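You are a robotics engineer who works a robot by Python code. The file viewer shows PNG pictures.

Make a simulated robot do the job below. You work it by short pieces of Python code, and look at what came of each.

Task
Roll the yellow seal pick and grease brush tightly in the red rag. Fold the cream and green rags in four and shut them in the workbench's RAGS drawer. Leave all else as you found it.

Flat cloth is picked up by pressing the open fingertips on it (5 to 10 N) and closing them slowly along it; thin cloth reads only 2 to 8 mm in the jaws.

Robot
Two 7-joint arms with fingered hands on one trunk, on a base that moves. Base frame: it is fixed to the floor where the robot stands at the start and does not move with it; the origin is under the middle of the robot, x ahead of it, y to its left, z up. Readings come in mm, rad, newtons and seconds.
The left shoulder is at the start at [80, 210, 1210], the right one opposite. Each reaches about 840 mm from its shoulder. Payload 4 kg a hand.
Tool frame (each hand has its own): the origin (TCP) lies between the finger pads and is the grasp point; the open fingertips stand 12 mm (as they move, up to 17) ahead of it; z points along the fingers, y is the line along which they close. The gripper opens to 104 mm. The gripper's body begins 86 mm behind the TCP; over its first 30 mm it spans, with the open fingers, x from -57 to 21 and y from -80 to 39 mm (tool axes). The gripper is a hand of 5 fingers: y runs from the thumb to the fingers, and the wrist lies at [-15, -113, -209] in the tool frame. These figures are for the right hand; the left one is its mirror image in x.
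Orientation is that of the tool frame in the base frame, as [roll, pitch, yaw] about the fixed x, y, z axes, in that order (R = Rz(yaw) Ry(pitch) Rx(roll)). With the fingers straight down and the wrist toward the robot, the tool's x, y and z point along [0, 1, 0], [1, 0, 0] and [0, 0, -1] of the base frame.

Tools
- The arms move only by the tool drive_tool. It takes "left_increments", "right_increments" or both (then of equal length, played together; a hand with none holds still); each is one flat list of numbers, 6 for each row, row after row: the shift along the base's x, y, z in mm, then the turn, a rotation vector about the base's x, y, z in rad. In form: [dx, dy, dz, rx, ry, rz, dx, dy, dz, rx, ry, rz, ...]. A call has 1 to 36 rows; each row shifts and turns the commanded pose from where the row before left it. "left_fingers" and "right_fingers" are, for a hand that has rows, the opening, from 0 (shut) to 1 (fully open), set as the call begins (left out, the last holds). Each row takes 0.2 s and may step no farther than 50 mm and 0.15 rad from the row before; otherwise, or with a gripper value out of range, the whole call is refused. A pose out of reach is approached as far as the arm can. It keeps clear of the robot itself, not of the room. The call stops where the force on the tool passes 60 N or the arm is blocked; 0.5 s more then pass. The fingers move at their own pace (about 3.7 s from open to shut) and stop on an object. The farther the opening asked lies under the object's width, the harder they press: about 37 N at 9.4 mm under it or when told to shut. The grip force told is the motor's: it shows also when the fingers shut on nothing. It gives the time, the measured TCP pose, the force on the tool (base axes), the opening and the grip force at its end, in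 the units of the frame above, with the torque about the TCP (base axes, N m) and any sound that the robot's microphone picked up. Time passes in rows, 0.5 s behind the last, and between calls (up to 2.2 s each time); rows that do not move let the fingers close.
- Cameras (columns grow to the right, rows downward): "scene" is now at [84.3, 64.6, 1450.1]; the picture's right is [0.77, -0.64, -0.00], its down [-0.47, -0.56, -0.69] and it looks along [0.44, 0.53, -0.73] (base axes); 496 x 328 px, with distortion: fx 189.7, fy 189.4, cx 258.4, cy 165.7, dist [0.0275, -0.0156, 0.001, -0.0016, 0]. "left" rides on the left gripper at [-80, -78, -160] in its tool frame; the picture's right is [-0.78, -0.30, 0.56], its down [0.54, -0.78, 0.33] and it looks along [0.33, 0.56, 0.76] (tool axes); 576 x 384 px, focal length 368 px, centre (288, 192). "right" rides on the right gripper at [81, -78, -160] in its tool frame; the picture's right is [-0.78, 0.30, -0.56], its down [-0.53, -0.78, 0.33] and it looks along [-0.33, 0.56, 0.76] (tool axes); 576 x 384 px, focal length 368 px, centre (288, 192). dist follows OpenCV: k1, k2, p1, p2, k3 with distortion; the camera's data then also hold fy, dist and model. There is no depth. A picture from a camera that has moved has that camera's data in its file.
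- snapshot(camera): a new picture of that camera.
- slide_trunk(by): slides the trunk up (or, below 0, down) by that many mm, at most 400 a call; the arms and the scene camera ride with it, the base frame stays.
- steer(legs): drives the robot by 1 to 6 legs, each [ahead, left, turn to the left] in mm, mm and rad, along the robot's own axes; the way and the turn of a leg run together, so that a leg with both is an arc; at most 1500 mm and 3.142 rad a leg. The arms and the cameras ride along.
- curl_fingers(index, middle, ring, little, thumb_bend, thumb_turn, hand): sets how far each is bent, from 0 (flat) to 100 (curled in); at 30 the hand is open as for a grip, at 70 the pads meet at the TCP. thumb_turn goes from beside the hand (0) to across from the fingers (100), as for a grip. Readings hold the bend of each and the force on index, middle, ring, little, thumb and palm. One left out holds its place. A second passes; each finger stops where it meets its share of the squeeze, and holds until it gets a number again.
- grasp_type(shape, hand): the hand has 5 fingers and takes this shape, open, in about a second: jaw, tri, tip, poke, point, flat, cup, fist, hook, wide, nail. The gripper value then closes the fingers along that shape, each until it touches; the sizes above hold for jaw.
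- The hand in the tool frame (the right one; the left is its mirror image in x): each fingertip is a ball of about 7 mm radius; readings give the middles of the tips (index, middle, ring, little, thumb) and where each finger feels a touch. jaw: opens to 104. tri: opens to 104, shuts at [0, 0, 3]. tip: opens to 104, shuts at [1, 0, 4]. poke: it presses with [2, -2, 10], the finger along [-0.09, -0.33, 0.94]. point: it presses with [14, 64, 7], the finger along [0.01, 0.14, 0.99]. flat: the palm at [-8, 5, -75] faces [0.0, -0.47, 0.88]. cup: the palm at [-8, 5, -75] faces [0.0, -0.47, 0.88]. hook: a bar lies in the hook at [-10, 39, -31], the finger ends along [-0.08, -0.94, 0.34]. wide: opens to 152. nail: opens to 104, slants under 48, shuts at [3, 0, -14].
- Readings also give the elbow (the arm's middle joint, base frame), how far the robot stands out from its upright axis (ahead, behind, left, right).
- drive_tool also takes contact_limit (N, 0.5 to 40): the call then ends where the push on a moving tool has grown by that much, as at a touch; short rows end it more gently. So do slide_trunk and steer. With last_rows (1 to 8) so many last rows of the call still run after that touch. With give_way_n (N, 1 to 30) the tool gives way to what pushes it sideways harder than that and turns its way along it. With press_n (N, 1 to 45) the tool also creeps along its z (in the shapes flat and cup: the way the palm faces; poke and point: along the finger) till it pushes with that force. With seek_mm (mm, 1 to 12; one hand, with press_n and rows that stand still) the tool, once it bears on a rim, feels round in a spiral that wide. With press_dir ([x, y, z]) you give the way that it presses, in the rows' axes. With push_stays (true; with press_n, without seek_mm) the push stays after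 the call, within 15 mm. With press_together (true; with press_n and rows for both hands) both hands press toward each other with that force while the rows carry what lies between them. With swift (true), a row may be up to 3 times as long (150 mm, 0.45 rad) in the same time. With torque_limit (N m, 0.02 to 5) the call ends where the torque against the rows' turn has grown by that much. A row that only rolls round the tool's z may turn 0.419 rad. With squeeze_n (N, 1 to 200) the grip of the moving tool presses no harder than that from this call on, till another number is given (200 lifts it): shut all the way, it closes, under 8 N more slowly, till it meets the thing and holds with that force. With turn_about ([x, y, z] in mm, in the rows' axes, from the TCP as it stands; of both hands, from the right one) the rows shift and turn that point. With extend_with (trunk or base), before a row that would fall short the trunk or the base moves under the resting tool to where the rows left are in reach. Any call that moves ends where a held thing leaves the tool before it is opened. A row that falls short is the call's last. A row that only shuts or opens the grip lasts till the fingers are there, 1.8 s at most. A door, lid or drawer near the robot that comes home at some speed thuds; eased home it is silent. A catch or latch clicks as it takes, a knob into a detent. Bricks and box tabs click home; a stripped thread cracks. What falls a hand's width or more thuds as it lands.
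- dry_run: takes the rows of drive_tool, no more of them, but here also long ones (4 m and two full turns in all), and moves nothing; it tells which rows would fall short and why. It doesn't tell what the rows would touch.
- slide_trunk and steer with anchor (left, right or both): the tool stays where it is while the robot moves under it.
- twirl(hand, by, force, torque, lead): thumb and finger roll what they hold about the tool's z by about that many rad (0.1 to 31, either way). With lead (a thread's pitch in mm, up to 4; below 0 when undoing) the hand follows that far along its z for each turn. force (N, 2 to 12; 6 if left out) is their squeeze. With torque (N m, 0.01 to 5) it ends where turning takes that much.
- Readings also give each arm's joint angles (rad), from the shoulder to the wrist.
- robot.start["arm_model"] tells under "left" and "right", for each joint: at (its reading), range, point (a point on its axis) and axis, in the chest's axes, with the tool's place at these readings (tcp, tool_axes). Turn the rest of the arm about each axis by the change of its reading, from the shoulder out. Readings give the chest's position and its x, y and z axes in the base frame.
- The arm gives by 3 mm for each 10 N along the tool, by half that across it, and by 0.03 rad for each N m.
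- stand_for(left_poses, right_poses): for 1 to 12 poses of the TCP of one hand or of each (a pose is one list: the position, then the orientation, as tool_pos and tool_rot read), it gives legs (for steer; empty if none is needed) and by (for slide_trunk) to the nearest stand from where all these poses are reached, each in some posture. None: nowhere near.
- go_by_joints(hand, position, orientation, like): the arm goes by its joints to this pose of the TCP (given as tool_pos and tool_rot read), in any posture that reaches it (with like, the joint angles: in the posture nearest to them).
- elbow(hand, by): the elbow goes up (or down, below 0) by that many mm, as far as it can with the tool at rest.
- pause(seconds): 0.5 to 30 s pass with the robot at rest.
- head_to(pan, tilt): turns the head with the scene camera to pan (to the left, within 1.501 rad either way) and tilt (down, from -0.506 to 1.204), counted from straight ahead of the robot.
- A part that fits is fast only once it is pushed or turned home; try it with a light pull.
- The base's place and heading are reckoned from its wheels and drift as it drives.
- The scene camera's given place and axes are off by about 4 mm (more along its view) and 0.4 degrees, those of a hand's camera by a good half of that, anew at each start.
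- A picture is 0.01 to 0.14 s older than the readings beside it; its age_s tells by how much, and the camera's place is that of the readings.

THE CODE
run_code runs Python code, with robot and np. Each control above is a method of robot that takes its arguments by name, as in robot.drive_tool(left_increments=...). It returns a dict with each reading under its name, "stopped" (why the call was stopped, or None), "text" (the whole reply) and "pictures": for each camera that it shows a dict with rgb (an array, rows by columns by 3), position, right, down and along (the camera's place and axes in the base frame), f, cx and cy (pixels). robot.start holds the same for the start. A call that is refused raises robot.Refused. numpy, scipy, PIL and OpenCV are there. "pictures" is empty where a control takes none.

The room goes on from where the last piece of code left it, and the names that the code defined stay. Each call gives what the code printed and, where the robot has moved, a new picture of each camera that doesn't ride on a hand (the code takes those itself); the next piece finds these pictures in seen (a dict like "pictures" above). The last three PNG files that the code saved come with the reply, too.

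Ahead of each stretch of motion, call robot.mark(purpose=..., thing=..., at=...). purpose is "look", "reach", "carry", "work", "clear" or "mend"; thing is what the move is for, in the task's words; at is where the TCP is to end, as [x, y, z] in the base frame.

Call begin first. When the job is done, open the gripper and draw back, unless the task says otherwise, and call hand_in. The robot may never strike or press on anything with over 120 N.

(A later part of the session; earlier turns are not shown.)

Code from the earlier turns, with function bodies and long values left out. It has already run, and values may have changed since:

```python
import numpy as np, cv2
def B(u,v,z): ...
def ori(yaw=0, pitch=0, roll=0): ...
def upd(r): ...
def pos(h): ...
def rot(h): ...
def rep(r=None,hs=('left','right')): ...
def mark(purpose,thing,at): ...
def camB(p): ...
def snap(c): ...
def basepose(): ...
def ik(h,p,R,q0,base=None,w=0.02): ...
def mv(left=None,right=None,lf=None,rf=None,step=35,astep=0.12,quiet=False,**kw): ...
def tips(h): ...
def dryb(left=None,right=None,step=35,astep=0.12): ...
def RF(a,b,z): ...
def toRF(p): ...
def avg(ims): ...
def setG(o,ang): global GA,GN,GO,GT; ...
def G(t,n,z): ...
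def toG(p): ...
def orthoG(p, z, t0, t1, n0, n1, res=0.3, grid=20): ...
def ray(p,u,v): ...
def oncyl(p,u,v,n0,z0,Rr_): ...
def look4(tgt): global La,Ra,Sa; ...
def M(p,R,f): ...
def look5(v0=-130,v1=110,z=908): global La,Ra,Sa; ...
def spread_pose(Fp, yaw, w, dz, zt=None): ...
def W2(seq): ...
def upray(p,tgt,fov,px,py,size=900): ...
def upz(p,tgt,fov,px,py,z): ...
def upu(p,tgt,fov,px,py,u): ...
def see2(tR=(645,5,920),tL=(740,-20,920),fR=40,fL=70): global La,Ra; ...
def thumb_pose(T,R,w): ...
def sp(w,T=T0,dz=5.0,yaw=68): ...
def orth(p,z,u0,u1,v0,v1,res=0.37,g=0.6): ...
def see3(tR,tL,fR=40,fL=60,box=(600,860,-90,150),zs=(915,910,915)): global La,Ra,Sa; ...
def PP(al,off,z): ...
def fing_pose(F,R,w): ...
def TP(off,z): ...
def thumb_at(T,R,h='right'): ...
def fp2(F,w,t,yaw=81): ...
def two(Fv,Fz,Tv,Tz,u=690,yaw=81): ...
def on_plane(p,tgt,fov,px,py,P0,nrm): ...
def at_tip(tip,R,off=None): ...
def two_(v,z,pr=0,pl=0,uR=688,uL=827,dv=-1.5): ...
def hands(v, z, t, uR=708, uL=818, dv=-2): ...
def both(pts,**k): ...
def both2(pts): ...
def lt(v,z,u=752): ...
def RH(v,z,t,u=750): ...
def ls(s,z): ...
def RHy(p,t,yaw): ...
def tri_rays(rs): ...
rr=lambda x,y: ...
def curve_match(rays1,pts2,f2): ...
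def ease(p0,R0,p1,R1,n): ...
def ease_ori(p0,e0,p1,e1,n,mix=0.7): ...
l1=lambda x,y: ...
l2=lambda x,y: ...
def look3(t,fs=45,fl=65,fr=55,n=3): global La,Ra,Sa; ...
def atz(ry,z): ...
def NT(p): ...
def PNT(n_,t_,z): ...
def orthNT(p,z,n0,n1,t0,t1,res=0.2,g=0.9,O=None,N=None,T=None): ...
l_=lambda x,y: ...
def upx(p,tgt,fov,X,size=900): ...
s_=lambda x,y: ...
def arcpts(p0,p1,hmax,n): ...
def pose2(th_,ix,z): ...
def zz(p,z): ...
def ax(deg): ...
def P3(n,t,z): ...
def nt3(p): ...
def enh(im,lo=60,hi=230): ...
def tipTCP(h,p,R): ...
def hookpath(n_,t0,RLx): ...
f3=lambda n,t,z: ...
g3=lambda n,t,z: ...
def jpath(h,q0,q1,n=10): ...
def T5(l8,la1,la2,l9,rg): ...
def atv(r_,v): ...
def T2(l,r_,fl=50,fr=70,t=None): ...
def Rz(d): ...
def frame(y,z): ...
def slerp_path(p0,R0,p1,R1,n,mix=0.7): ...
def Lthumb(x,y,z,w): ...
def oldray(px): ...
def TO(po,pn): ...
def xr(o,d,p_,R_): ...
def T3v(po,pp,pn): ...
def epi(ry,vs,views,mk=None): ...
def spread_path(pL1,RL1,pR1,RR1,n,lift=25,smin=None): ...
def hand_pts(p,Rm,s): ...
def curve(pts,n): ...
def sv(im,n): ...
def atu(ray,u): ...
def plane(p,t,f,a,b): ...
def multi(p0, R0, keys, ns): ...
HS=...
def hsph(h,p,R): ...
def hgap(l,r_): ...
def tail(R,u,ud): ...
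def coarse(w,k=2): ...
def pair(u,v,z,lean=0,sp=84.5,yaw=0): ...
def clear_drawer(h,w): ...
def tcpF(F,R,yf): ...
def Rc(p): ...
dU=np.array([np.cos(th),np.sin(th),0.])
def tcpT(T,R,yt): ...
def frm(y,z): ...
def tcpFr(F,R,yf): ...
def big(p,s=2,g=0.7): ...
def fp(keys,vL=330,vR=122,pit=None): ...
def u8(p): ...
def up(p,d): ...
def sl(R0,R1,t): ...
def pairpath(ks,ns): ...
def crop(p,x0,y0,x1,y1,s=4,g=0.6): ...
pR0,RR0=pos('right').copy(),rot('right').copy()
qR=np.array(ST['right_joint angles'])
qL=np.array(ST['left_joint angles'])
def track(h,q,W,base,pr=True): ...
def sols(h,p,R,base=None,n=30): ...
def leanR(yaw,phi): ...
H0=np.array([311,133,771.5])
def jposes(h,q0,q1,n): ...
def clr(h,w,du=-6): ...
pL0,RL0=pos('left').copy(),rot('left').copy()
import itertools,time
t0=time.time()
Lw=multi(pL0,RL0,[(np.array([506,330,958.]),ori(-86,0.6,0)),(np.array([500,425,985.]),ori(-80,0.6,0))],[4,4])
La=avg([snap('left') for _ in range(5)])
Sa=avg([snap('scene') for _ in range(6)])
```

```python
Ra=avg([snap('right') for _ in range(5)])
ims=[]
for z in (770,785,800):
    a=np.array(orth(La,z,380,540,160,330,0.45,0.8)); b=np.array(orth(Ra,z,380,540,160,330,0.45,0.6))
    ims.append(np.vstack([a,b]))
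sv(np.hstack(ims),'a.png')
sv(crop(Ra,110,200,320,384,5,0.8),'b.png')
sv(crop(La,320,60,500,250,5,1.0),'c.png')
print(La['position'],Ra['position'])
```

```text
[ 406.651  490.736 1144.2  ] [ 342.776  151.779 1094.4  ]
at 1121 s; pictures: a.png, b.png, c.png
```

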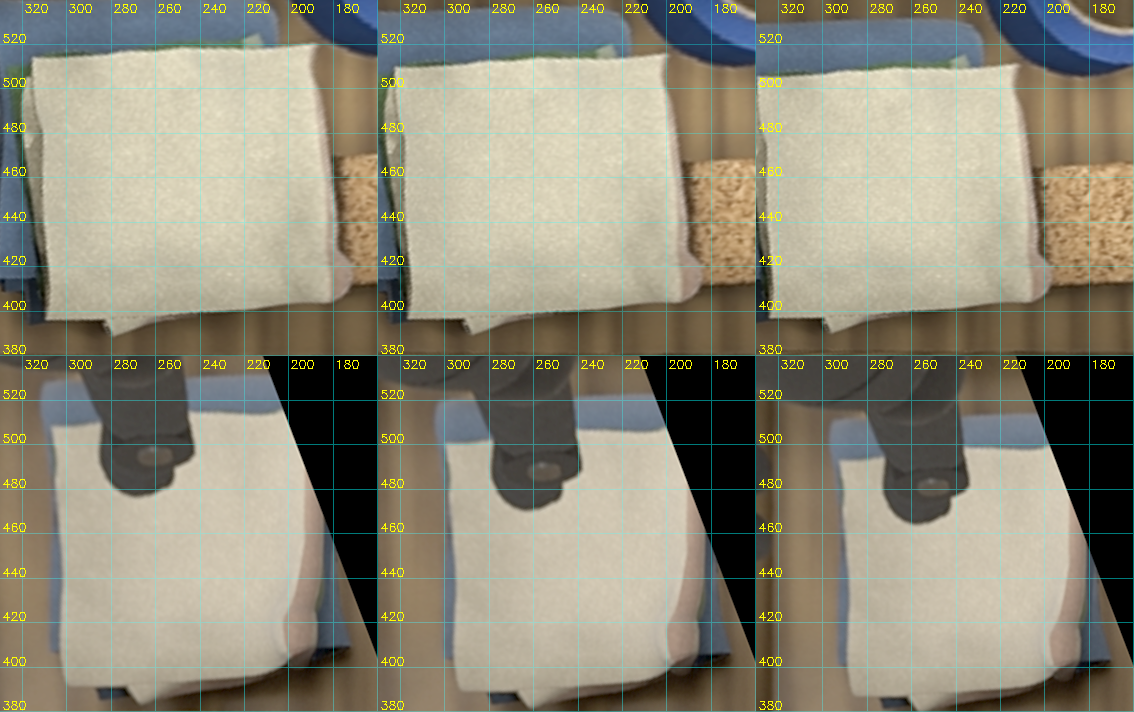

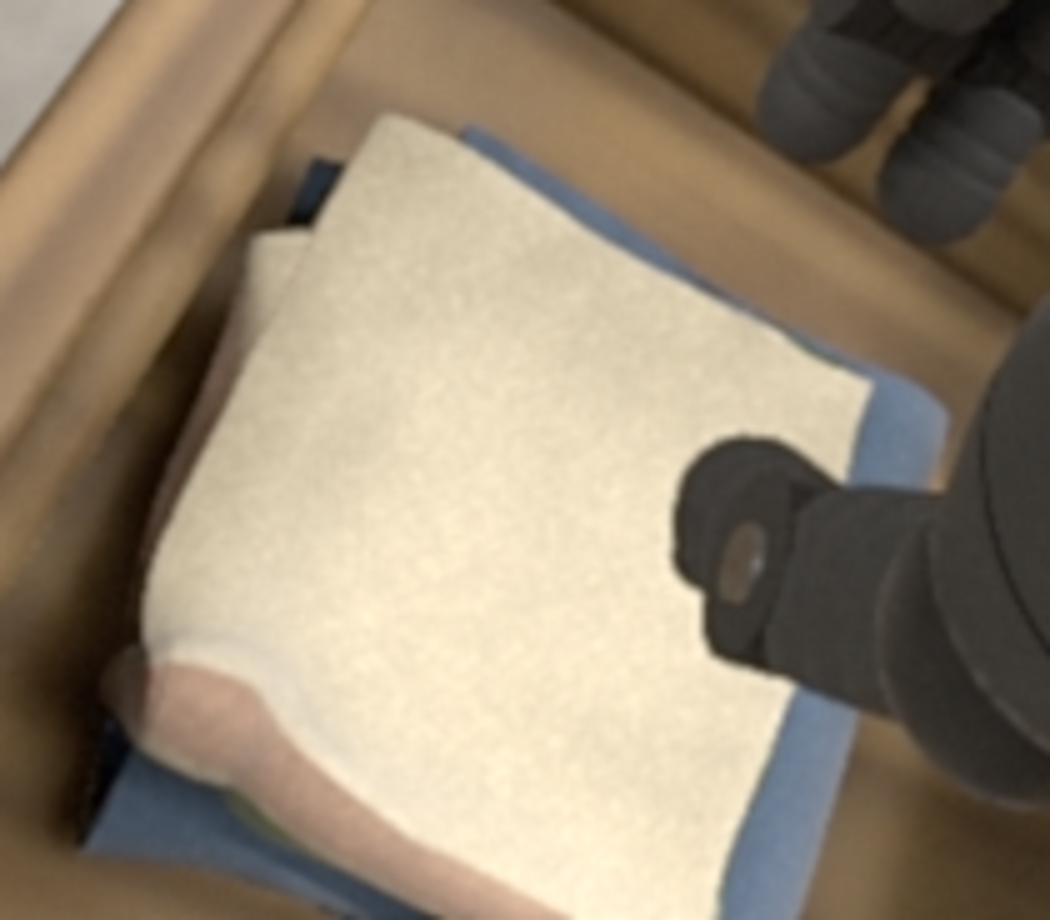

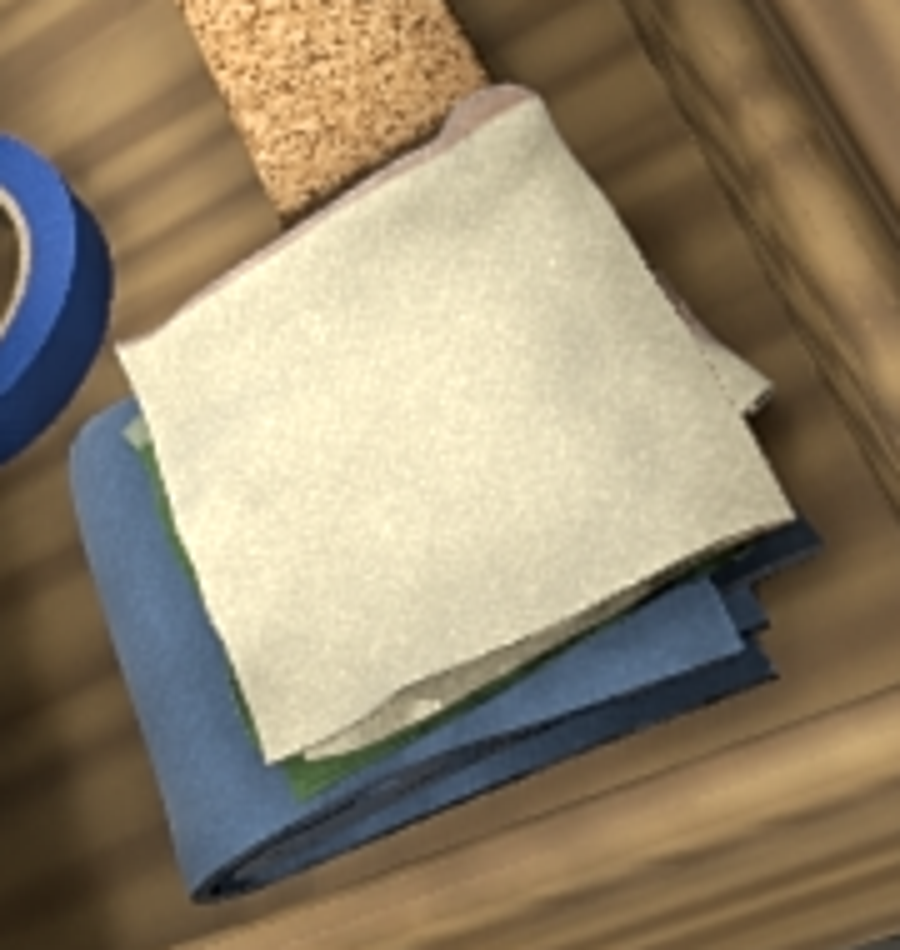

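```python
print(HS.round(0))
def clr2(h,p,R,uf):
    X=hsph(h,p,R); rr_=HS[:,3]
    def d(lo,hi): return (np.linalg.norm(np.maximum(0,np.maximum(np.array(lo)-X,X-np.array(hi))),axis=1)-rr_)
    a=d((uf,-120,700),(uf+30,390,852)); b=d((570,-250,856),(1200,2000,900)); c=d((uf-40,62,767),(uf,204,779))
    return np.sort(a)[:4].round(),np.argsort(a)[:4],b.min().round(),c.min().round()
for z in (800,790):
    print(z,clr2('right',np.array([332,255,z]),leanR(115,35),342),clr2('right',np.array([332,255,z]),leanR(115,42),342),clr2('right',np.array([592,255,z]),leanR(115,58),602),clr2('right',np.array([592,255,z]),leanR(115,52),602))
base=(163.5-160,249.5,1322,0); p0=pos('right')+[-160,0,0]
W=multi(p0,rot('right'),[(np.array([280,248,880.]),leanR(108,24)),(np.array([332,255,795.]),leanR(115,40)),(np.array([594,255,795.]),leanR(115,56))],[2,2,4])
for p,i,q in track('right',qR,W,base): print(p,i,q)
```

```text
[[   7.   25.    3.    7.]
 [  -9.   25.    4.    7.]
 [   0.   38.  -10.   16.]
 [   0.   48.  -38.   18.]
 [   5.   35.  -80.   16.]
 [ -15.   35.  -82.   16.]
 [ -40.   30.  -85.   16.]
 [ -35.   10.  -50.   22.]
 [   0.  -25.    2.    8.]
 [   0.  -35.  -20.   11.]
 [   0.  -42.  -60.   16.]
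 [   0.  -45. -100.   24.]
 [ -18.   -5. -110.   38.]
 [ -18.  -45. -145.   36.]
 [ -15. -113. -209.   48.]
 [ -15.  -80. -175.   36.]
 [  81.  -78. -160.   22.]
 [  45.  -85. -170.   12.]]
800 (array([-8., -5., -2.,  3.]), array([8, 7, 9, 1]), np.float64(222.0), np.float64(30.0)) (array([-7.,  1.,  1.,  2.]), array([8, 7, 9, 1]), np.float64(226.0), np.float64(31.0)) (array([-5.,  1.,  8.,  9.]), array([8, 1, 9, 0]), np.float64(-13.0), np.float64(32.0)) (array([-6.,  1.,  6., 10.]), array([8, 1, 9, 7]), np.float64(-18.0), np.float64(32.0))
790 (array([-8., -6., -2.,  3.]), array([8, 7, 9, 1]), np.float64(222.0), np.float64(24.0)) (array([-7.,  1.,  1.,  2.]), array([8, 7, 9, 1]), np.float64(229.0), np.float64(25.0)) (array([-5.,  1.,  8.,  9.]), array([8, 1, 9, 0]), np.float64(-5.0), np.float64(26.0)) (array([-6.,  1.,  6., 10.]), array([8, 1, 9, 7]), np.float64(-8.0), np.float64(26.0))
[267. 242. 911.] {'err': 0.0, 'rerr': 0.0, 'marg': 0.39, 'elb': array([ 172., -153., 1107.]), 'wr': array([ 257.,  135., 1124.])} [ 1.07  0.74 -2.17  2.04  0.75 -0.96 -0.62]
[280. 248. 880.] {'err': 0.0, 'rerr': 0.0, 'marg': 0.27, 'elb': array([ 179., -149., 1107.]), 'wr': array([ 240.,  145., 1091.])} [ 1.04  0.73 -2.29  1.98  0.51 -0.83 -0.68]
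[301. 253. 829.] {'err': 0.0, 'rerr': 0.0, 'marg': 0.2, 'elb': array([ 178., -136., 1095.]), 'wr': array([ 237.,  153., 1036.])} [ 1.01  0.67 -2.36  1.8   0.3  -0.68 -0.68]
[332. 255. 795.] {'err': 0.0, 'rerr': 0.0, 'marg': 0.21, 'elb': array([ 176., -120., 1084.]), 'wr': array([245., 158., 995.])} [ 0.98  0.61 -2.35  1.63  0.15 -0.56 -0.71]
[376. 255. 795.] {'err': 0.0, 'rerr': 0.0, 'marg': 0.33, 'elb': array([ 187., -113., 1083.]), 'wr': array([275., 158., 988.])} [ 0.9   0.61 -2.23  1.55  0.17 -0.51 -0.78]
[435. 255. 795.] {'err': 0.0, 'rerr': 0.0, 'marg': 0.5, 'elb': array([ 214., -101., 1089.]), 'wr': array([320., 158., 981.])} [ 0.74  0.65 -2.07  1.41  0.24 -0.43 -0.83]
[508. 255. 795.] {'err': 0.0, 'rerr': 0.0, 'marg': 0.63, 'elb': array([ 259.,  -81., 1107.]), 'wr': array([381., 158., 972.])} [ 0.52  0.75 -1.93  1.2   0.34 -0.29 -0.83]
[594. 255. 795.] {'err': 0.0, 'rerr': 0.0, 'marg': 0.62, 'elb': array([ 314.,  -38., 1142.]), 'wr': array([455., 158., 963.])} [ 0.25  0.91 -1.94  0.86  0.49 -0.07 -0.75]
at 1121 s; pictures: none, as the robot has not moved
```

```python
for z in (768,):
    for ph in (58,62,66): print(z,ph,clr2('right',np.array([589,265,z]),leanR(112,ph),602))
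    print(clr2('right',np.array([327,265,z]),leanR(112,46),342))
W=multi(p0,rot('right'),[(np.array([275,252,860.]),leanR(106,27)),(np.array([327,265,768.]),leanR(114,46)),(np.array([590,265,768.]),leanR(114,62))],[2,2,4])
base=(163.5-170,249.5,1322,0)
for p,i,q in track('right',qR,W,base): print(p,i['err'],i['marg'],q)
mark('reach','RAGS drawer',pos('right')+[-170,0,0])
r=upd(robot.steer(legs=[[-170,0,0]])); rep(r); print(basepose(), r['stopped'])
```

```text
768 58 (array([-2.,  3., 12., 12.]), array([8, 1, 0, 9]), np.float64(16.0), np.float64(19.0))
768 62 (array([-1.,  3., 11., 13.]), array([8, 1, 0, 2]), np.float64(19.0), np.float64(19.0))
768 66 (array([-1.,  3., 10., 12.]), array([8, 1, 0, 2]), np.float64(22.0), np.float64(19.0))
(array([-1.,  6.,  9.,  9.]), array([8, 1, 7, 9]), np.float64(239.0), np.float64(20.0))
[264. 244. 900.] 0.0 0.37 [ 1.08  0.72 -2.2   2.01  0.7  -0.91 -0.62]
[275. 252. 860.] 0.0 0.2 [ 1.07  0.7  -2.37  1.92  0.36 -0.74 -0.61]
[295. 260. 804.] 0.0 0.13 [ 1.03  0.61 -2.43  1.7   0.07 -0.59 -0.54]
[327. 265. 768.] 0.0 0.16 [ 1.    0.52 -2.41  1.5  -0.19 -0.48 -0.51]
[371. 265. 768.] 0.0 0.3 [ 0.91  0.51 -2.26  1.41 -0.19 -0.41 -0.55]
[430. 265. 768.] 0.0 0.51 [ 0.73  0.53 -2.05  1.27 -0.16 -0.32 -0.58]
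[504. 265. 768.] 0.0 0.74 [ 0.47  0.6  -1.82  1.05 -0.15 -0.19 -0.55]
[590. 265. 768.] 0.0 0.63 [ 0.16  0.68 -1.55  0.67 -0.13  0.02 -0.55]
left p [331.5 426.2 985.2] z [ 0.   -0.01 -1.  ] y [ 0.17 -0.99  0.01] F [-0.4  1.5 -1.2] w 30.0 gf 0.0 ff [0.0, 0.1, 0.0, 0.1, 0.1, 0.1] elb [  72.  692. 1129.] q [ 1.51  0.86 -1.72  2.    1.39 -1.34 -0.94]
right p [251.9 236.3 935.2] z [-0.01  0.01 -1.  ] y [-0.04  1.    0.01] F [0.7 0.2 1.4] w 30.4 gf 0.0 ff [0.0, 0.0, 0.1, 0.1, 0.1, 0.0] elb [ 156. -156. 1109.] q [ 1.11  0.75 -2.06  2.06  0.98 -1.05 -0.56]
(np.float64(-1.81288400226512), np.float64(248.83521344776412), np.float64(0.003300918301275879)) None
at 1123 s; pictures: scene
```

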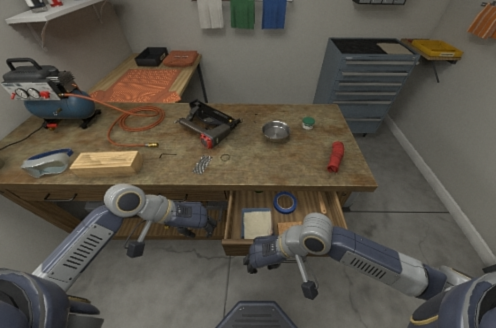

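```python
Ra=avg([snap('right') for _ in range(3)]); La=avg([snap('left') for _ in range(3)])
sv(orth(La,773,260,420,40,400,0.4,0.7),'a.png')
sv(orth(Ra,773,260,420,40,400,0.4,0.7),'b.png')
sv(big(La),'c.png')
p0,R0=pos('right').copy(),rot('right').copy()
Wa=multi(p0,R0,[(np.array([272,252,858.]),leanR(106,27)),(np.array([298,264,784.]),leanR(114,44)),(np.array([314,265,770.]),leanR(114,46))],[5,5,3])
Wb=multi(Wa[-1][0],Wa[-1][1],[(np.array([590,265,770.]),leanR(114,59))],[14])
dryb(right=Wa+Wb)
print([round(hgap((pos('left'),rot('left')),w[:2])) for w in Wa+Wb])
```

```text
27 ['every row is in reach']
[87, 88, 91, 96, 101, 107, 115, 125, 136, 144, 148, 149, 149, 143, 137, 134, 132, 132, 134, 138, 143, 150, 156, 164, 173, 180, 187]
at 1123 s; pictures: scene, a.png, b.png, c.png
```

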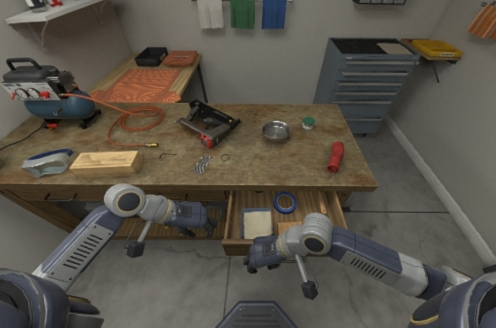

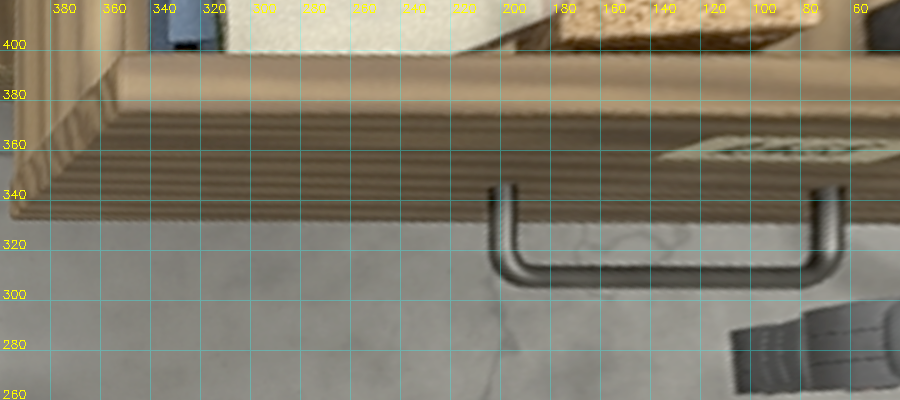

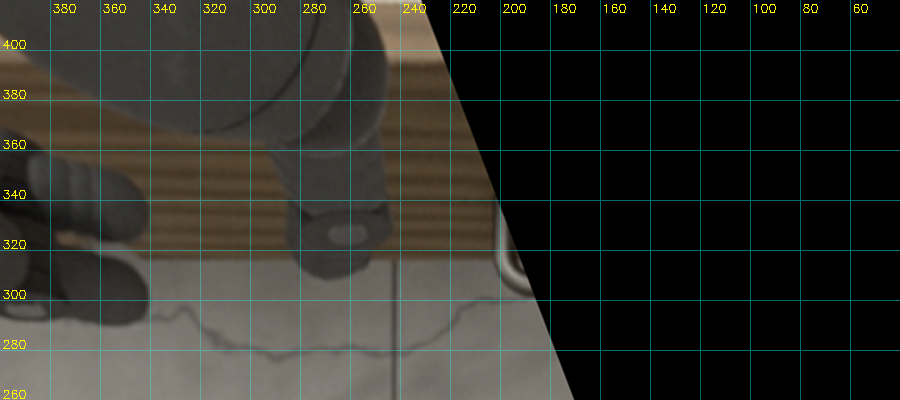

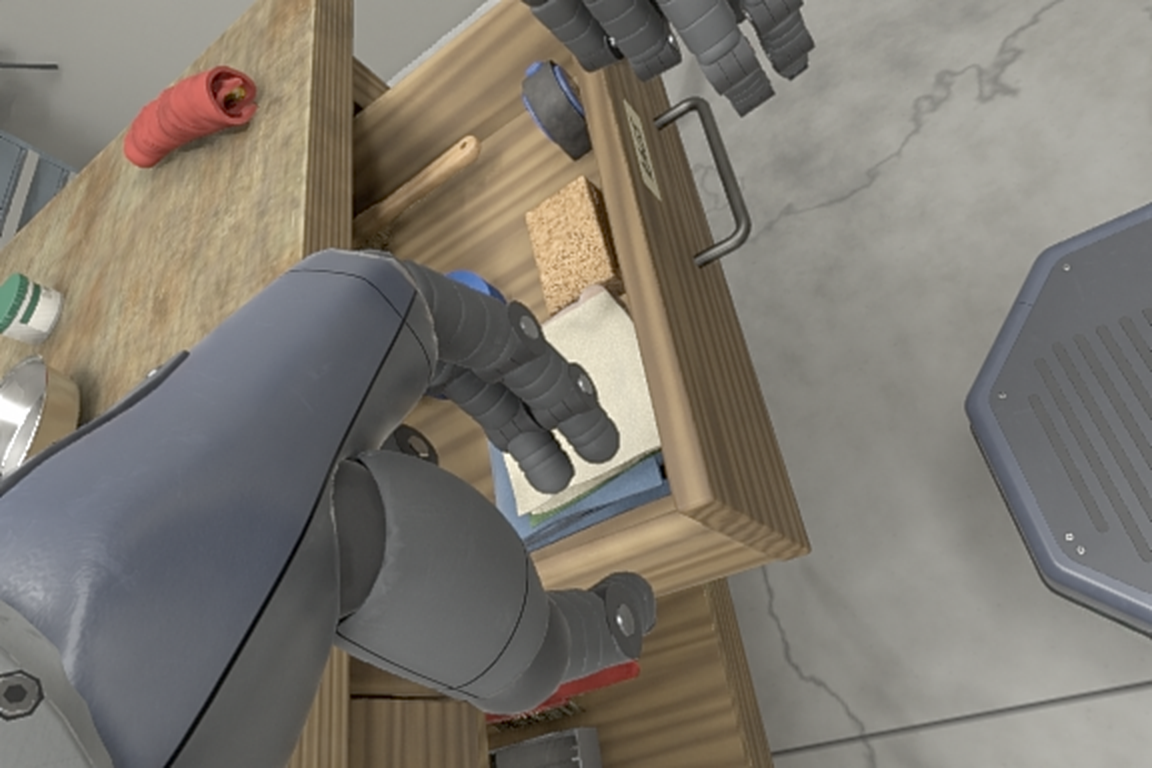

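```python
mark('reach','RAGS drawer',Wa[-1][0])
r=mv(right=Wa,rf=0.0)
assert r['stopped'] is None
us=[321,328,336,347,362,380,400,420,440,460,480,498,514,528,540,549,556,561]
Wb=[(np.array([u,265,770.]),leanR(114,46+13*np.clip((u-336)/200,0,1)),1) for u in us]
mark('work','RAGS drawer',Wb[-1][0])
r=mv(right=Wb)
print(tips('right').round(0))
Ra=avg([snap('right') for _ in range(3)]); La=avg([snap('left') for _ in range(3)])
sv(big(La),'b.png'); sv(big(Ra,2,0.55),'c.png')
```

```text
right p [314.3 265.2 770.1] z [ 0.72 -0.   -0.7 ] y [-0.28  0.91 -0.29] F [-1.3 -1.1 -0.2] w 0.0 gf 2.6 ff [0.1, 0.0, 0.0, 0.0, 0.1, 0.0] elb [ 122. -103. 1063.] q [ 1.2   0.47 -2.52  1.53 -0.18 -0.48 -0.63]
  > right joints allow a turn about the tool's z of: [0.0, -3.84]
right p [555.1 266.9 767.3] z [ 0.86  0.01 -0.52] y [-0.22  0.91 -0.35] F [-13.8  -2.1  -4.2] w 0.0 gf 3.5 ff [0.0, 13.1, 0.0, 0.0, 0.0, 0.0] elb [ 252.  -33. 1088.] q [ 0.3   0.67 -1.7   0.86  0.12 -0.08 -0.76]
  > right joints allow a turn about the tool's z of: [1.396, -1.92]
[[555. 265. 758.]
 [561. 273. 773.]
 [516. 271. 820.]
 [516. 275. 832.]
 [558. 262. 768.]]
at 1130 s; pictures: scene, b.png, c.png
```

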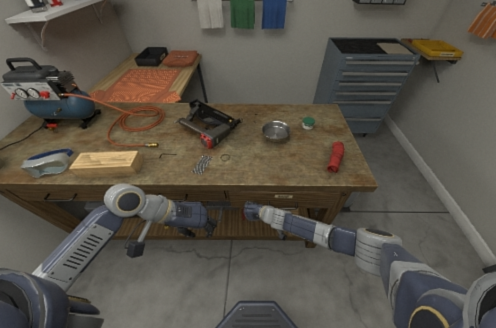

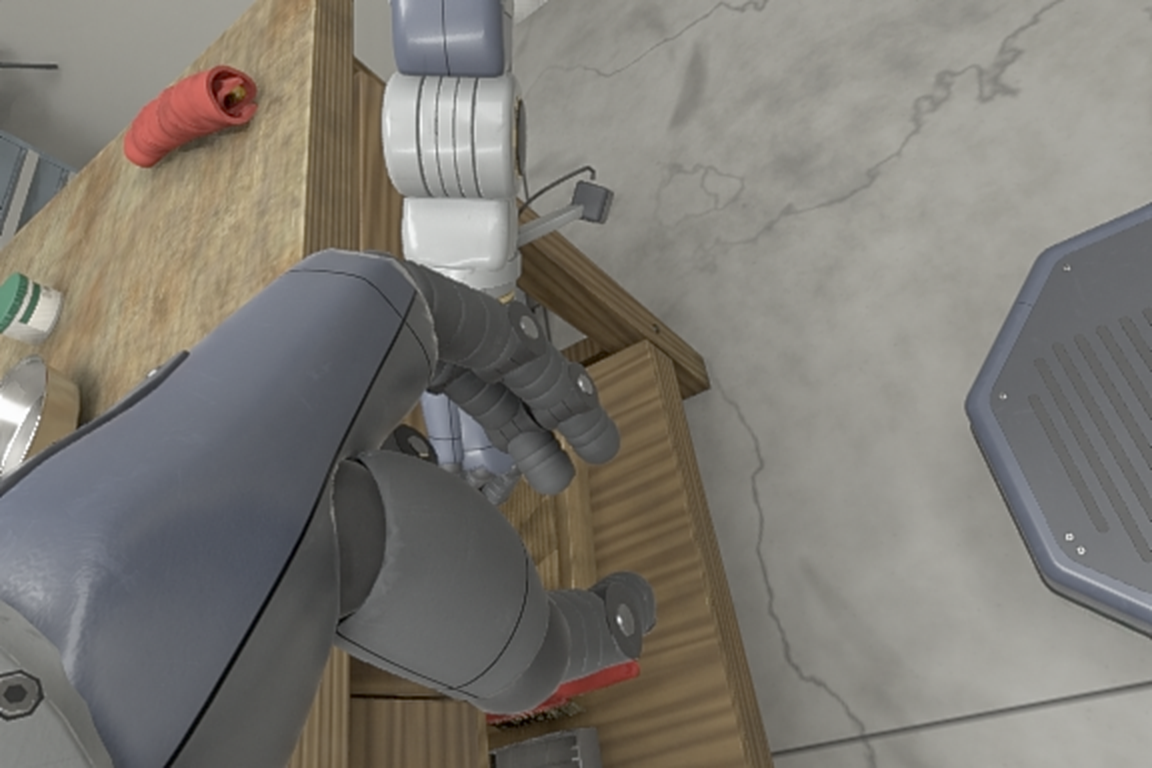

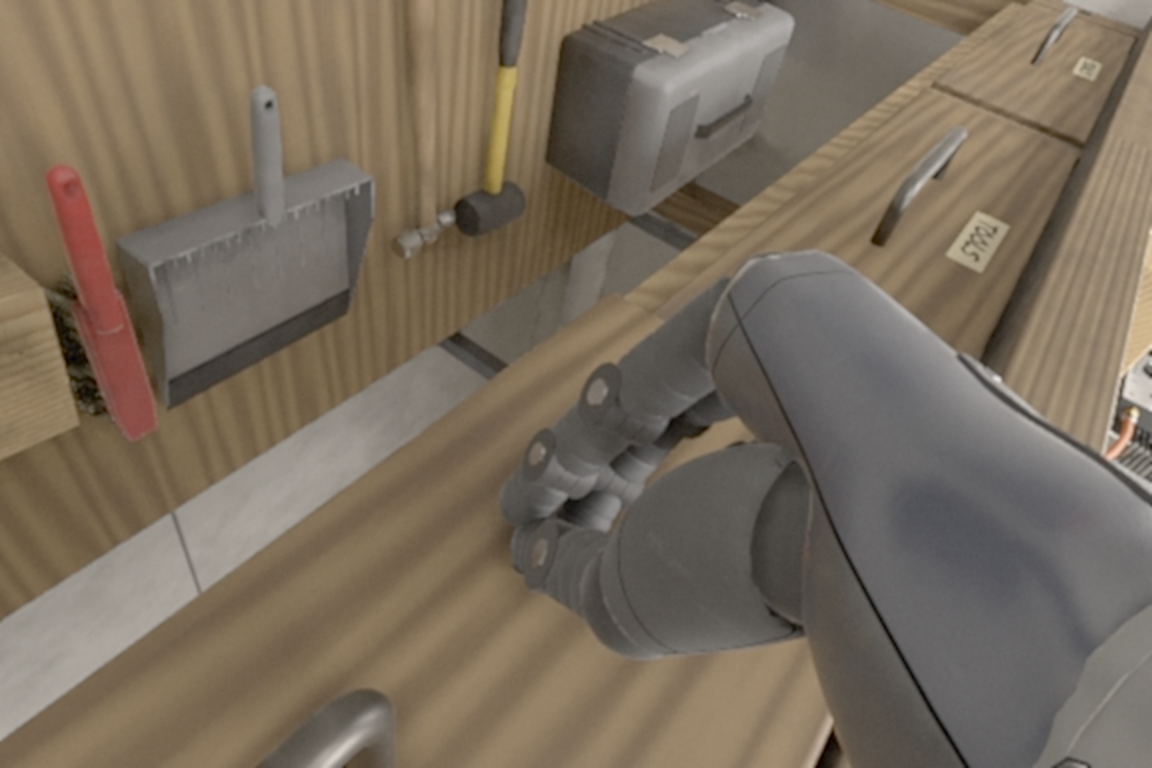

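```python
d=B(1,0,0); d=np.array(d,float)
print(d, dU)
rows=[]
for s in [4]*12: rows+=list(d*s)+[0,0,0]
mark('work','RAGS drawer',np.array([592,266,768.]))
r=upd(robot.drive_tool(right_increments=[float(x) for x in rows],contact_limit=14)); rep(r,['right'])
print(r['stopped']); print([l for l in r['text'].split('\n') if 'sound' in l.lower() or 'stop' in l.lower() or 'click' in l.lower() or 'thud' in l.lower() or 'touch' in l.lower()])
print(tips('right').round(0))
Ra=avg([snap('right') for _ in range(3)]); La=avg([snap('left') for _ in range(3)])
sv(big(La),'b.png'); sv(big(Ra,2,0.55),'c.png')
```

```text
[0.924 0.383 0.   ] [0.924 0.383 0.   ]
STOPPED stopped in row 12 (right hand): the force on the tool changed by as much as was asked; the commanded pose now lies on the row's line, as far along as the tool got
right p [593.2 269.8 764.7] z [ 0.85  0.01 -0.52] y [-0.22  0.91 -0.34] F [-4.5 -0.9 -0.1] w 0.0 gf 15.0 ff [0.1, 0.0, 0.0, 0.0, 0.0, 0.0] elb [ 286.   -6. 1111.] q [ 0.14  0.78 -1.74  0.65  0.22  0.04 -0.65]
stopped in row 12 (right hand): the force on the tool changed by as much as was asked; the commanded pose now lies on the row's line, as far along as the tool got
['heard: thud', "stopped in row 12 (right hand): the force on the tool changed by as much as was asked; the commanded pose now lies on the row's line, as far along as the tool got"]
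[[592. 268. 755.]
 [599. 273. 771.]
 [552. 275. 819.]
 [553. 279. 831.]
 [595. 265. 764.]]
at 1133 s; pictures: scene, b.png, c.png
```

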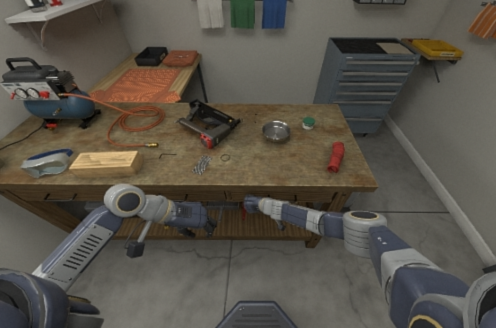

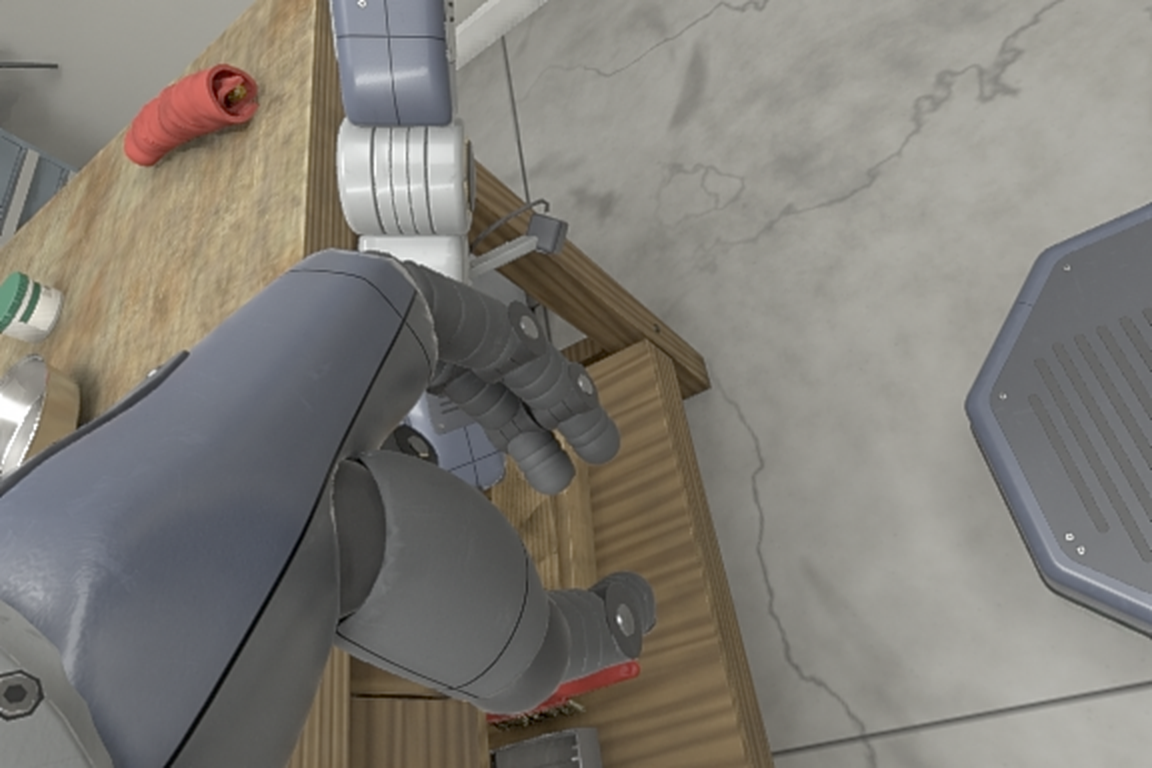

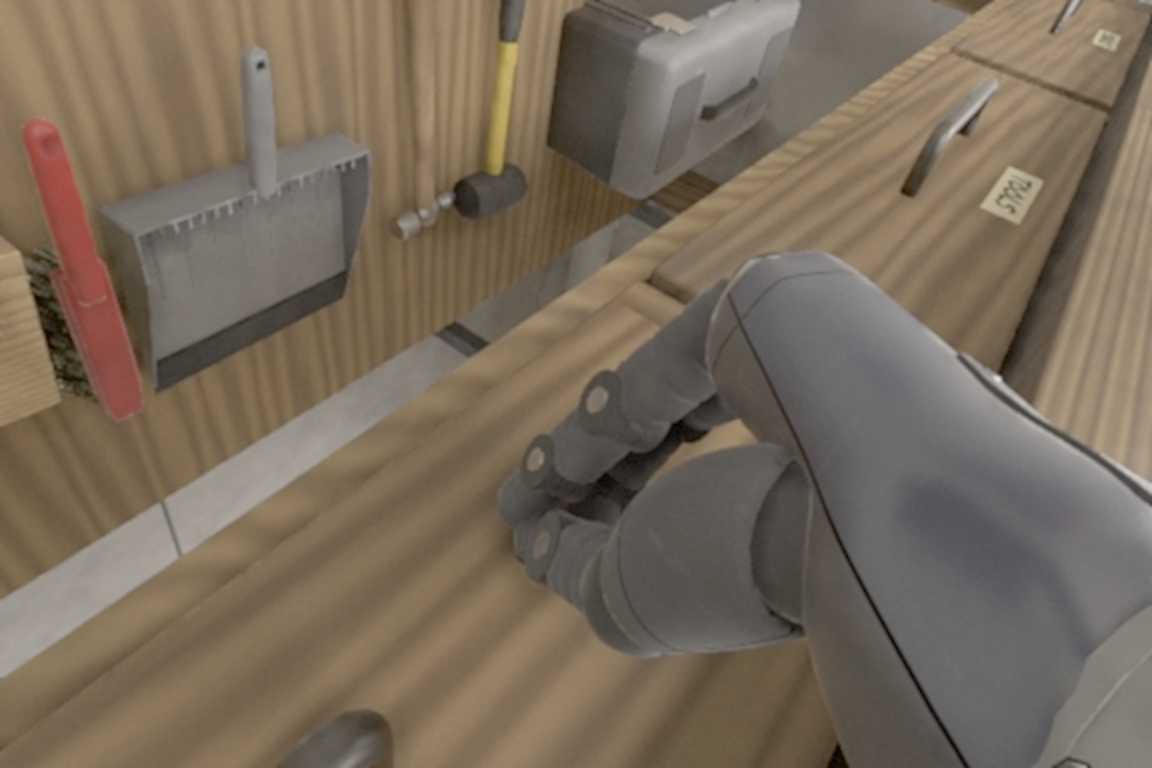

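```python
p0,R0=pos('right').copy(),rot('right').copy()
Rw=multi(p0,R0,[(np.array([545,262,768.]),leanR(113,57)),(np.array([440,190,830.]),leanR(104,38)),(np.array([350,70,950.]),leanR(88,12))],[3,6,7])
print([int(clr2('right',p,R,606)[2]) for p,R,_ in Rw])
dryb(right=Rw)
Lw=[(pos('left').copy(),rot('left').copy(),len(Rw))]
print(min(hgap((pos('left'),rot('left')),w[:2]) for w in Rw))
mark('clear','RAGS drawer',Rw[-1][0])
r=mv(left=Lw,right=Rw,lf=1.0,rf=1.0)
Sa=avg([snap('scene') for _ in range(8)]); Ra=avg([snap('right') for _ in range(4)]); La=avg([snap('left') for _ in range(4)])
sv(big(Sa,2,0.8),'a.png'); sv(big(La),'b.png'); sv(big(Ra,2,0.6),'c.png')
```

```text
[23, 31, 41, 51, 61, 74, 88, 102, 114, 124, 135, 146, 159, 172, 186, 201]
16 ['every row is in reach']
154.6764151948779
left p [331.9 425.3 985.3] z [ 0.   -0.01 -1.  ] y [ 0.17 -0.99  0.01] F [0.5 2.4 0.8] w 98.8 gf 0.0 ff [0.0, 0.0, 0.0, 0.0, 0.0, 0.0] elb [  72.  692. 1129.] q [ 1.51  0.86 -1.71  2.    1.39 -1.34 -0.94]
right p [351.5  67.5 951.1] z [ 0.21 -0.   -0.98] y [0.04 1.   0.01] F [-0.  -0.1  0.2] w 102.0 gf 0.0 ff [0.0, 0.1, 0.1, 0.0, 0.0, 0.0] elb [  89. -236. 1208.] q [ 1.47  1.15 -2.    1.96  1.52 -0.86 -1.2 ]
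  > left joints allow a turn about the tool's z of: [3.142, -2.269]
  > right joints allow a turn about the tool's z of: [0.873, -3.84]
at 1137 s; pictures: scene, a.png, b.png, c.png
```

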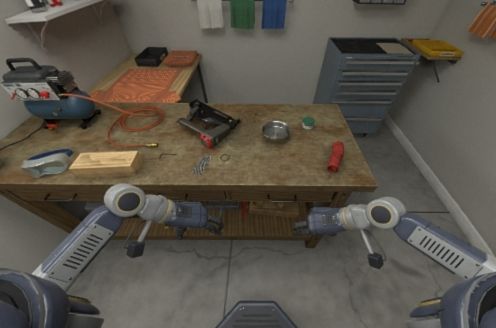

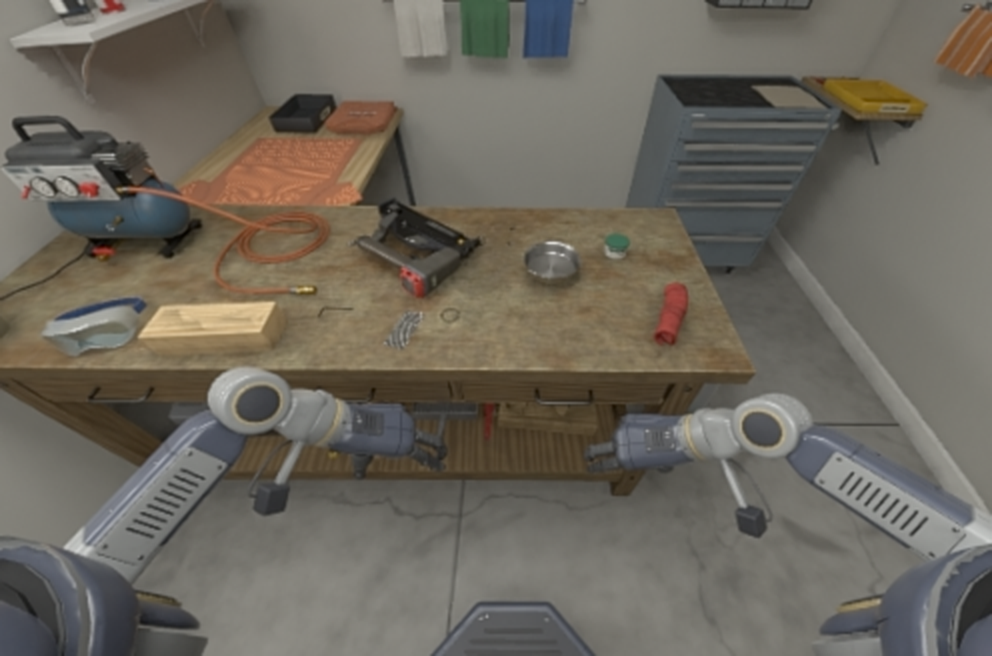

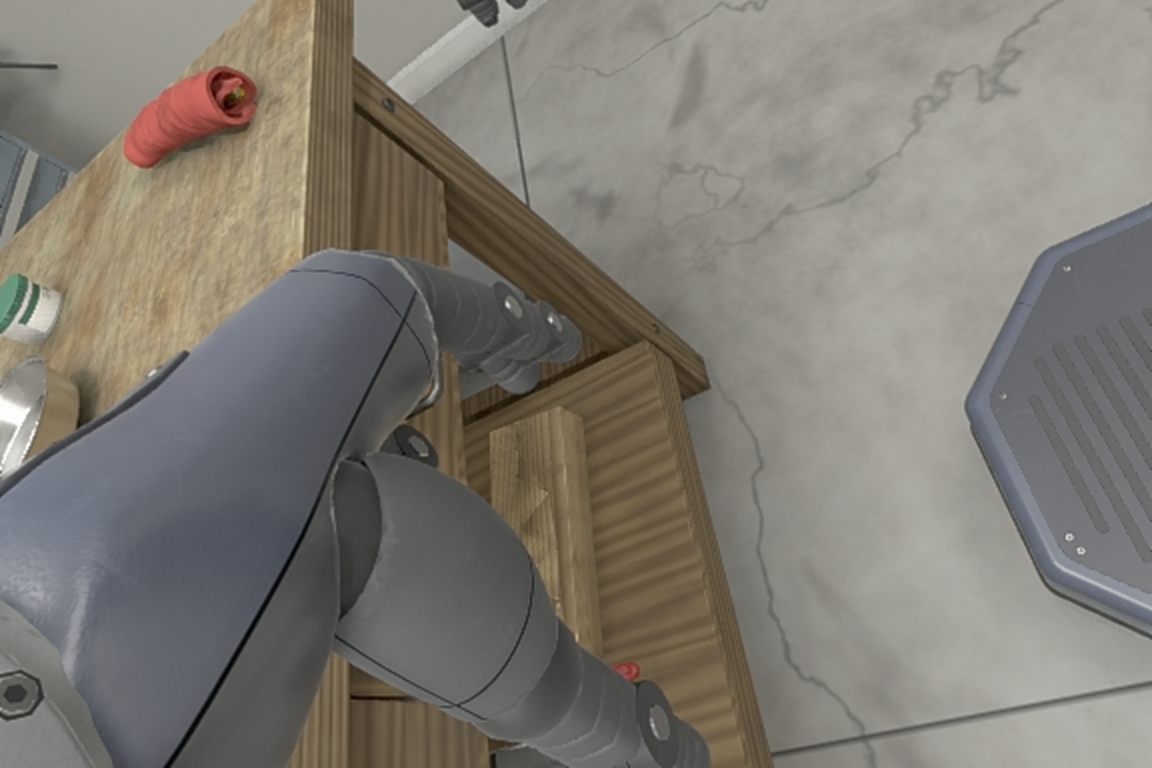

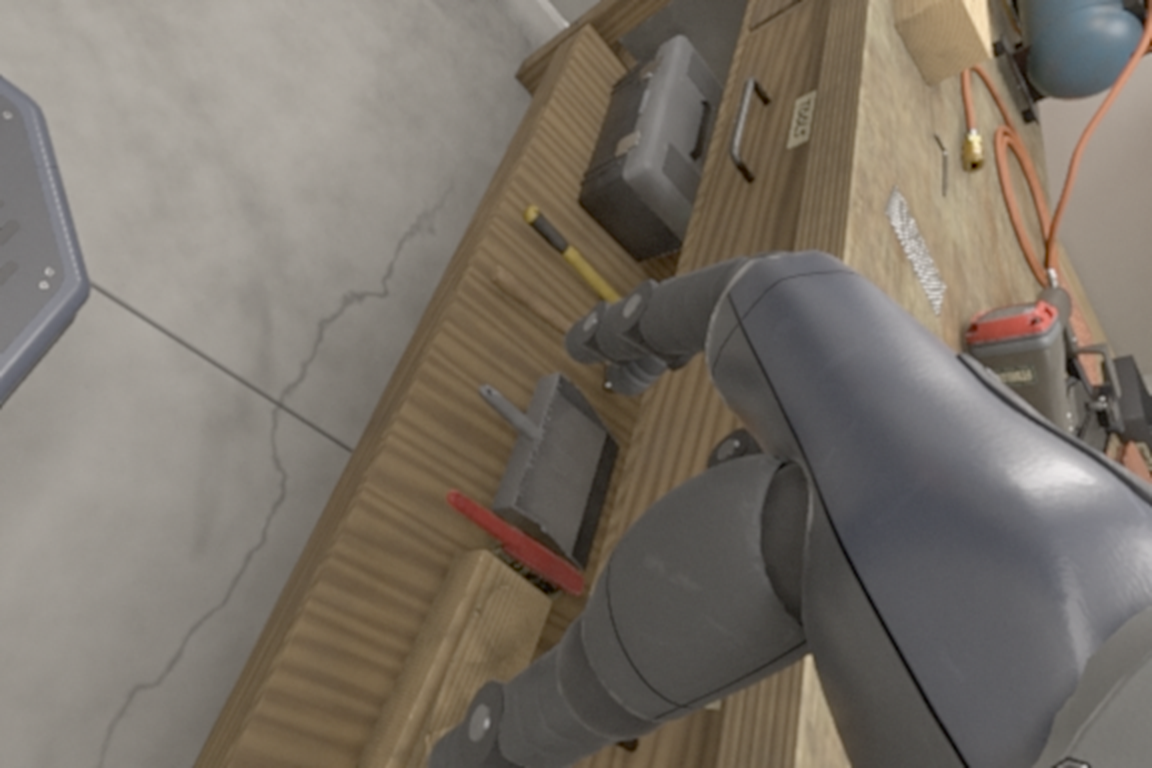

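```python
try:
    S0=camB(robot.start['pictures']['scene'])
except Exception as e:
    print('err',e); S0=None
a=np.array(orth(S0,902,540,1300,-300,1000,1.3,0.7)); b=np.array(orth(Sa,902,540,1300,-300,1000,1.3,0.7))
sv(np.vstack([a,b]),'a.png')
sv(orth(Sa,773,500,680,0,800,0.7,0.5),'b.png')
sv(crop(La,45,20,145,100,10,0.9),'c.png')
```

```text
at 1137 s; pictures: a.png, b.png, c.png
```

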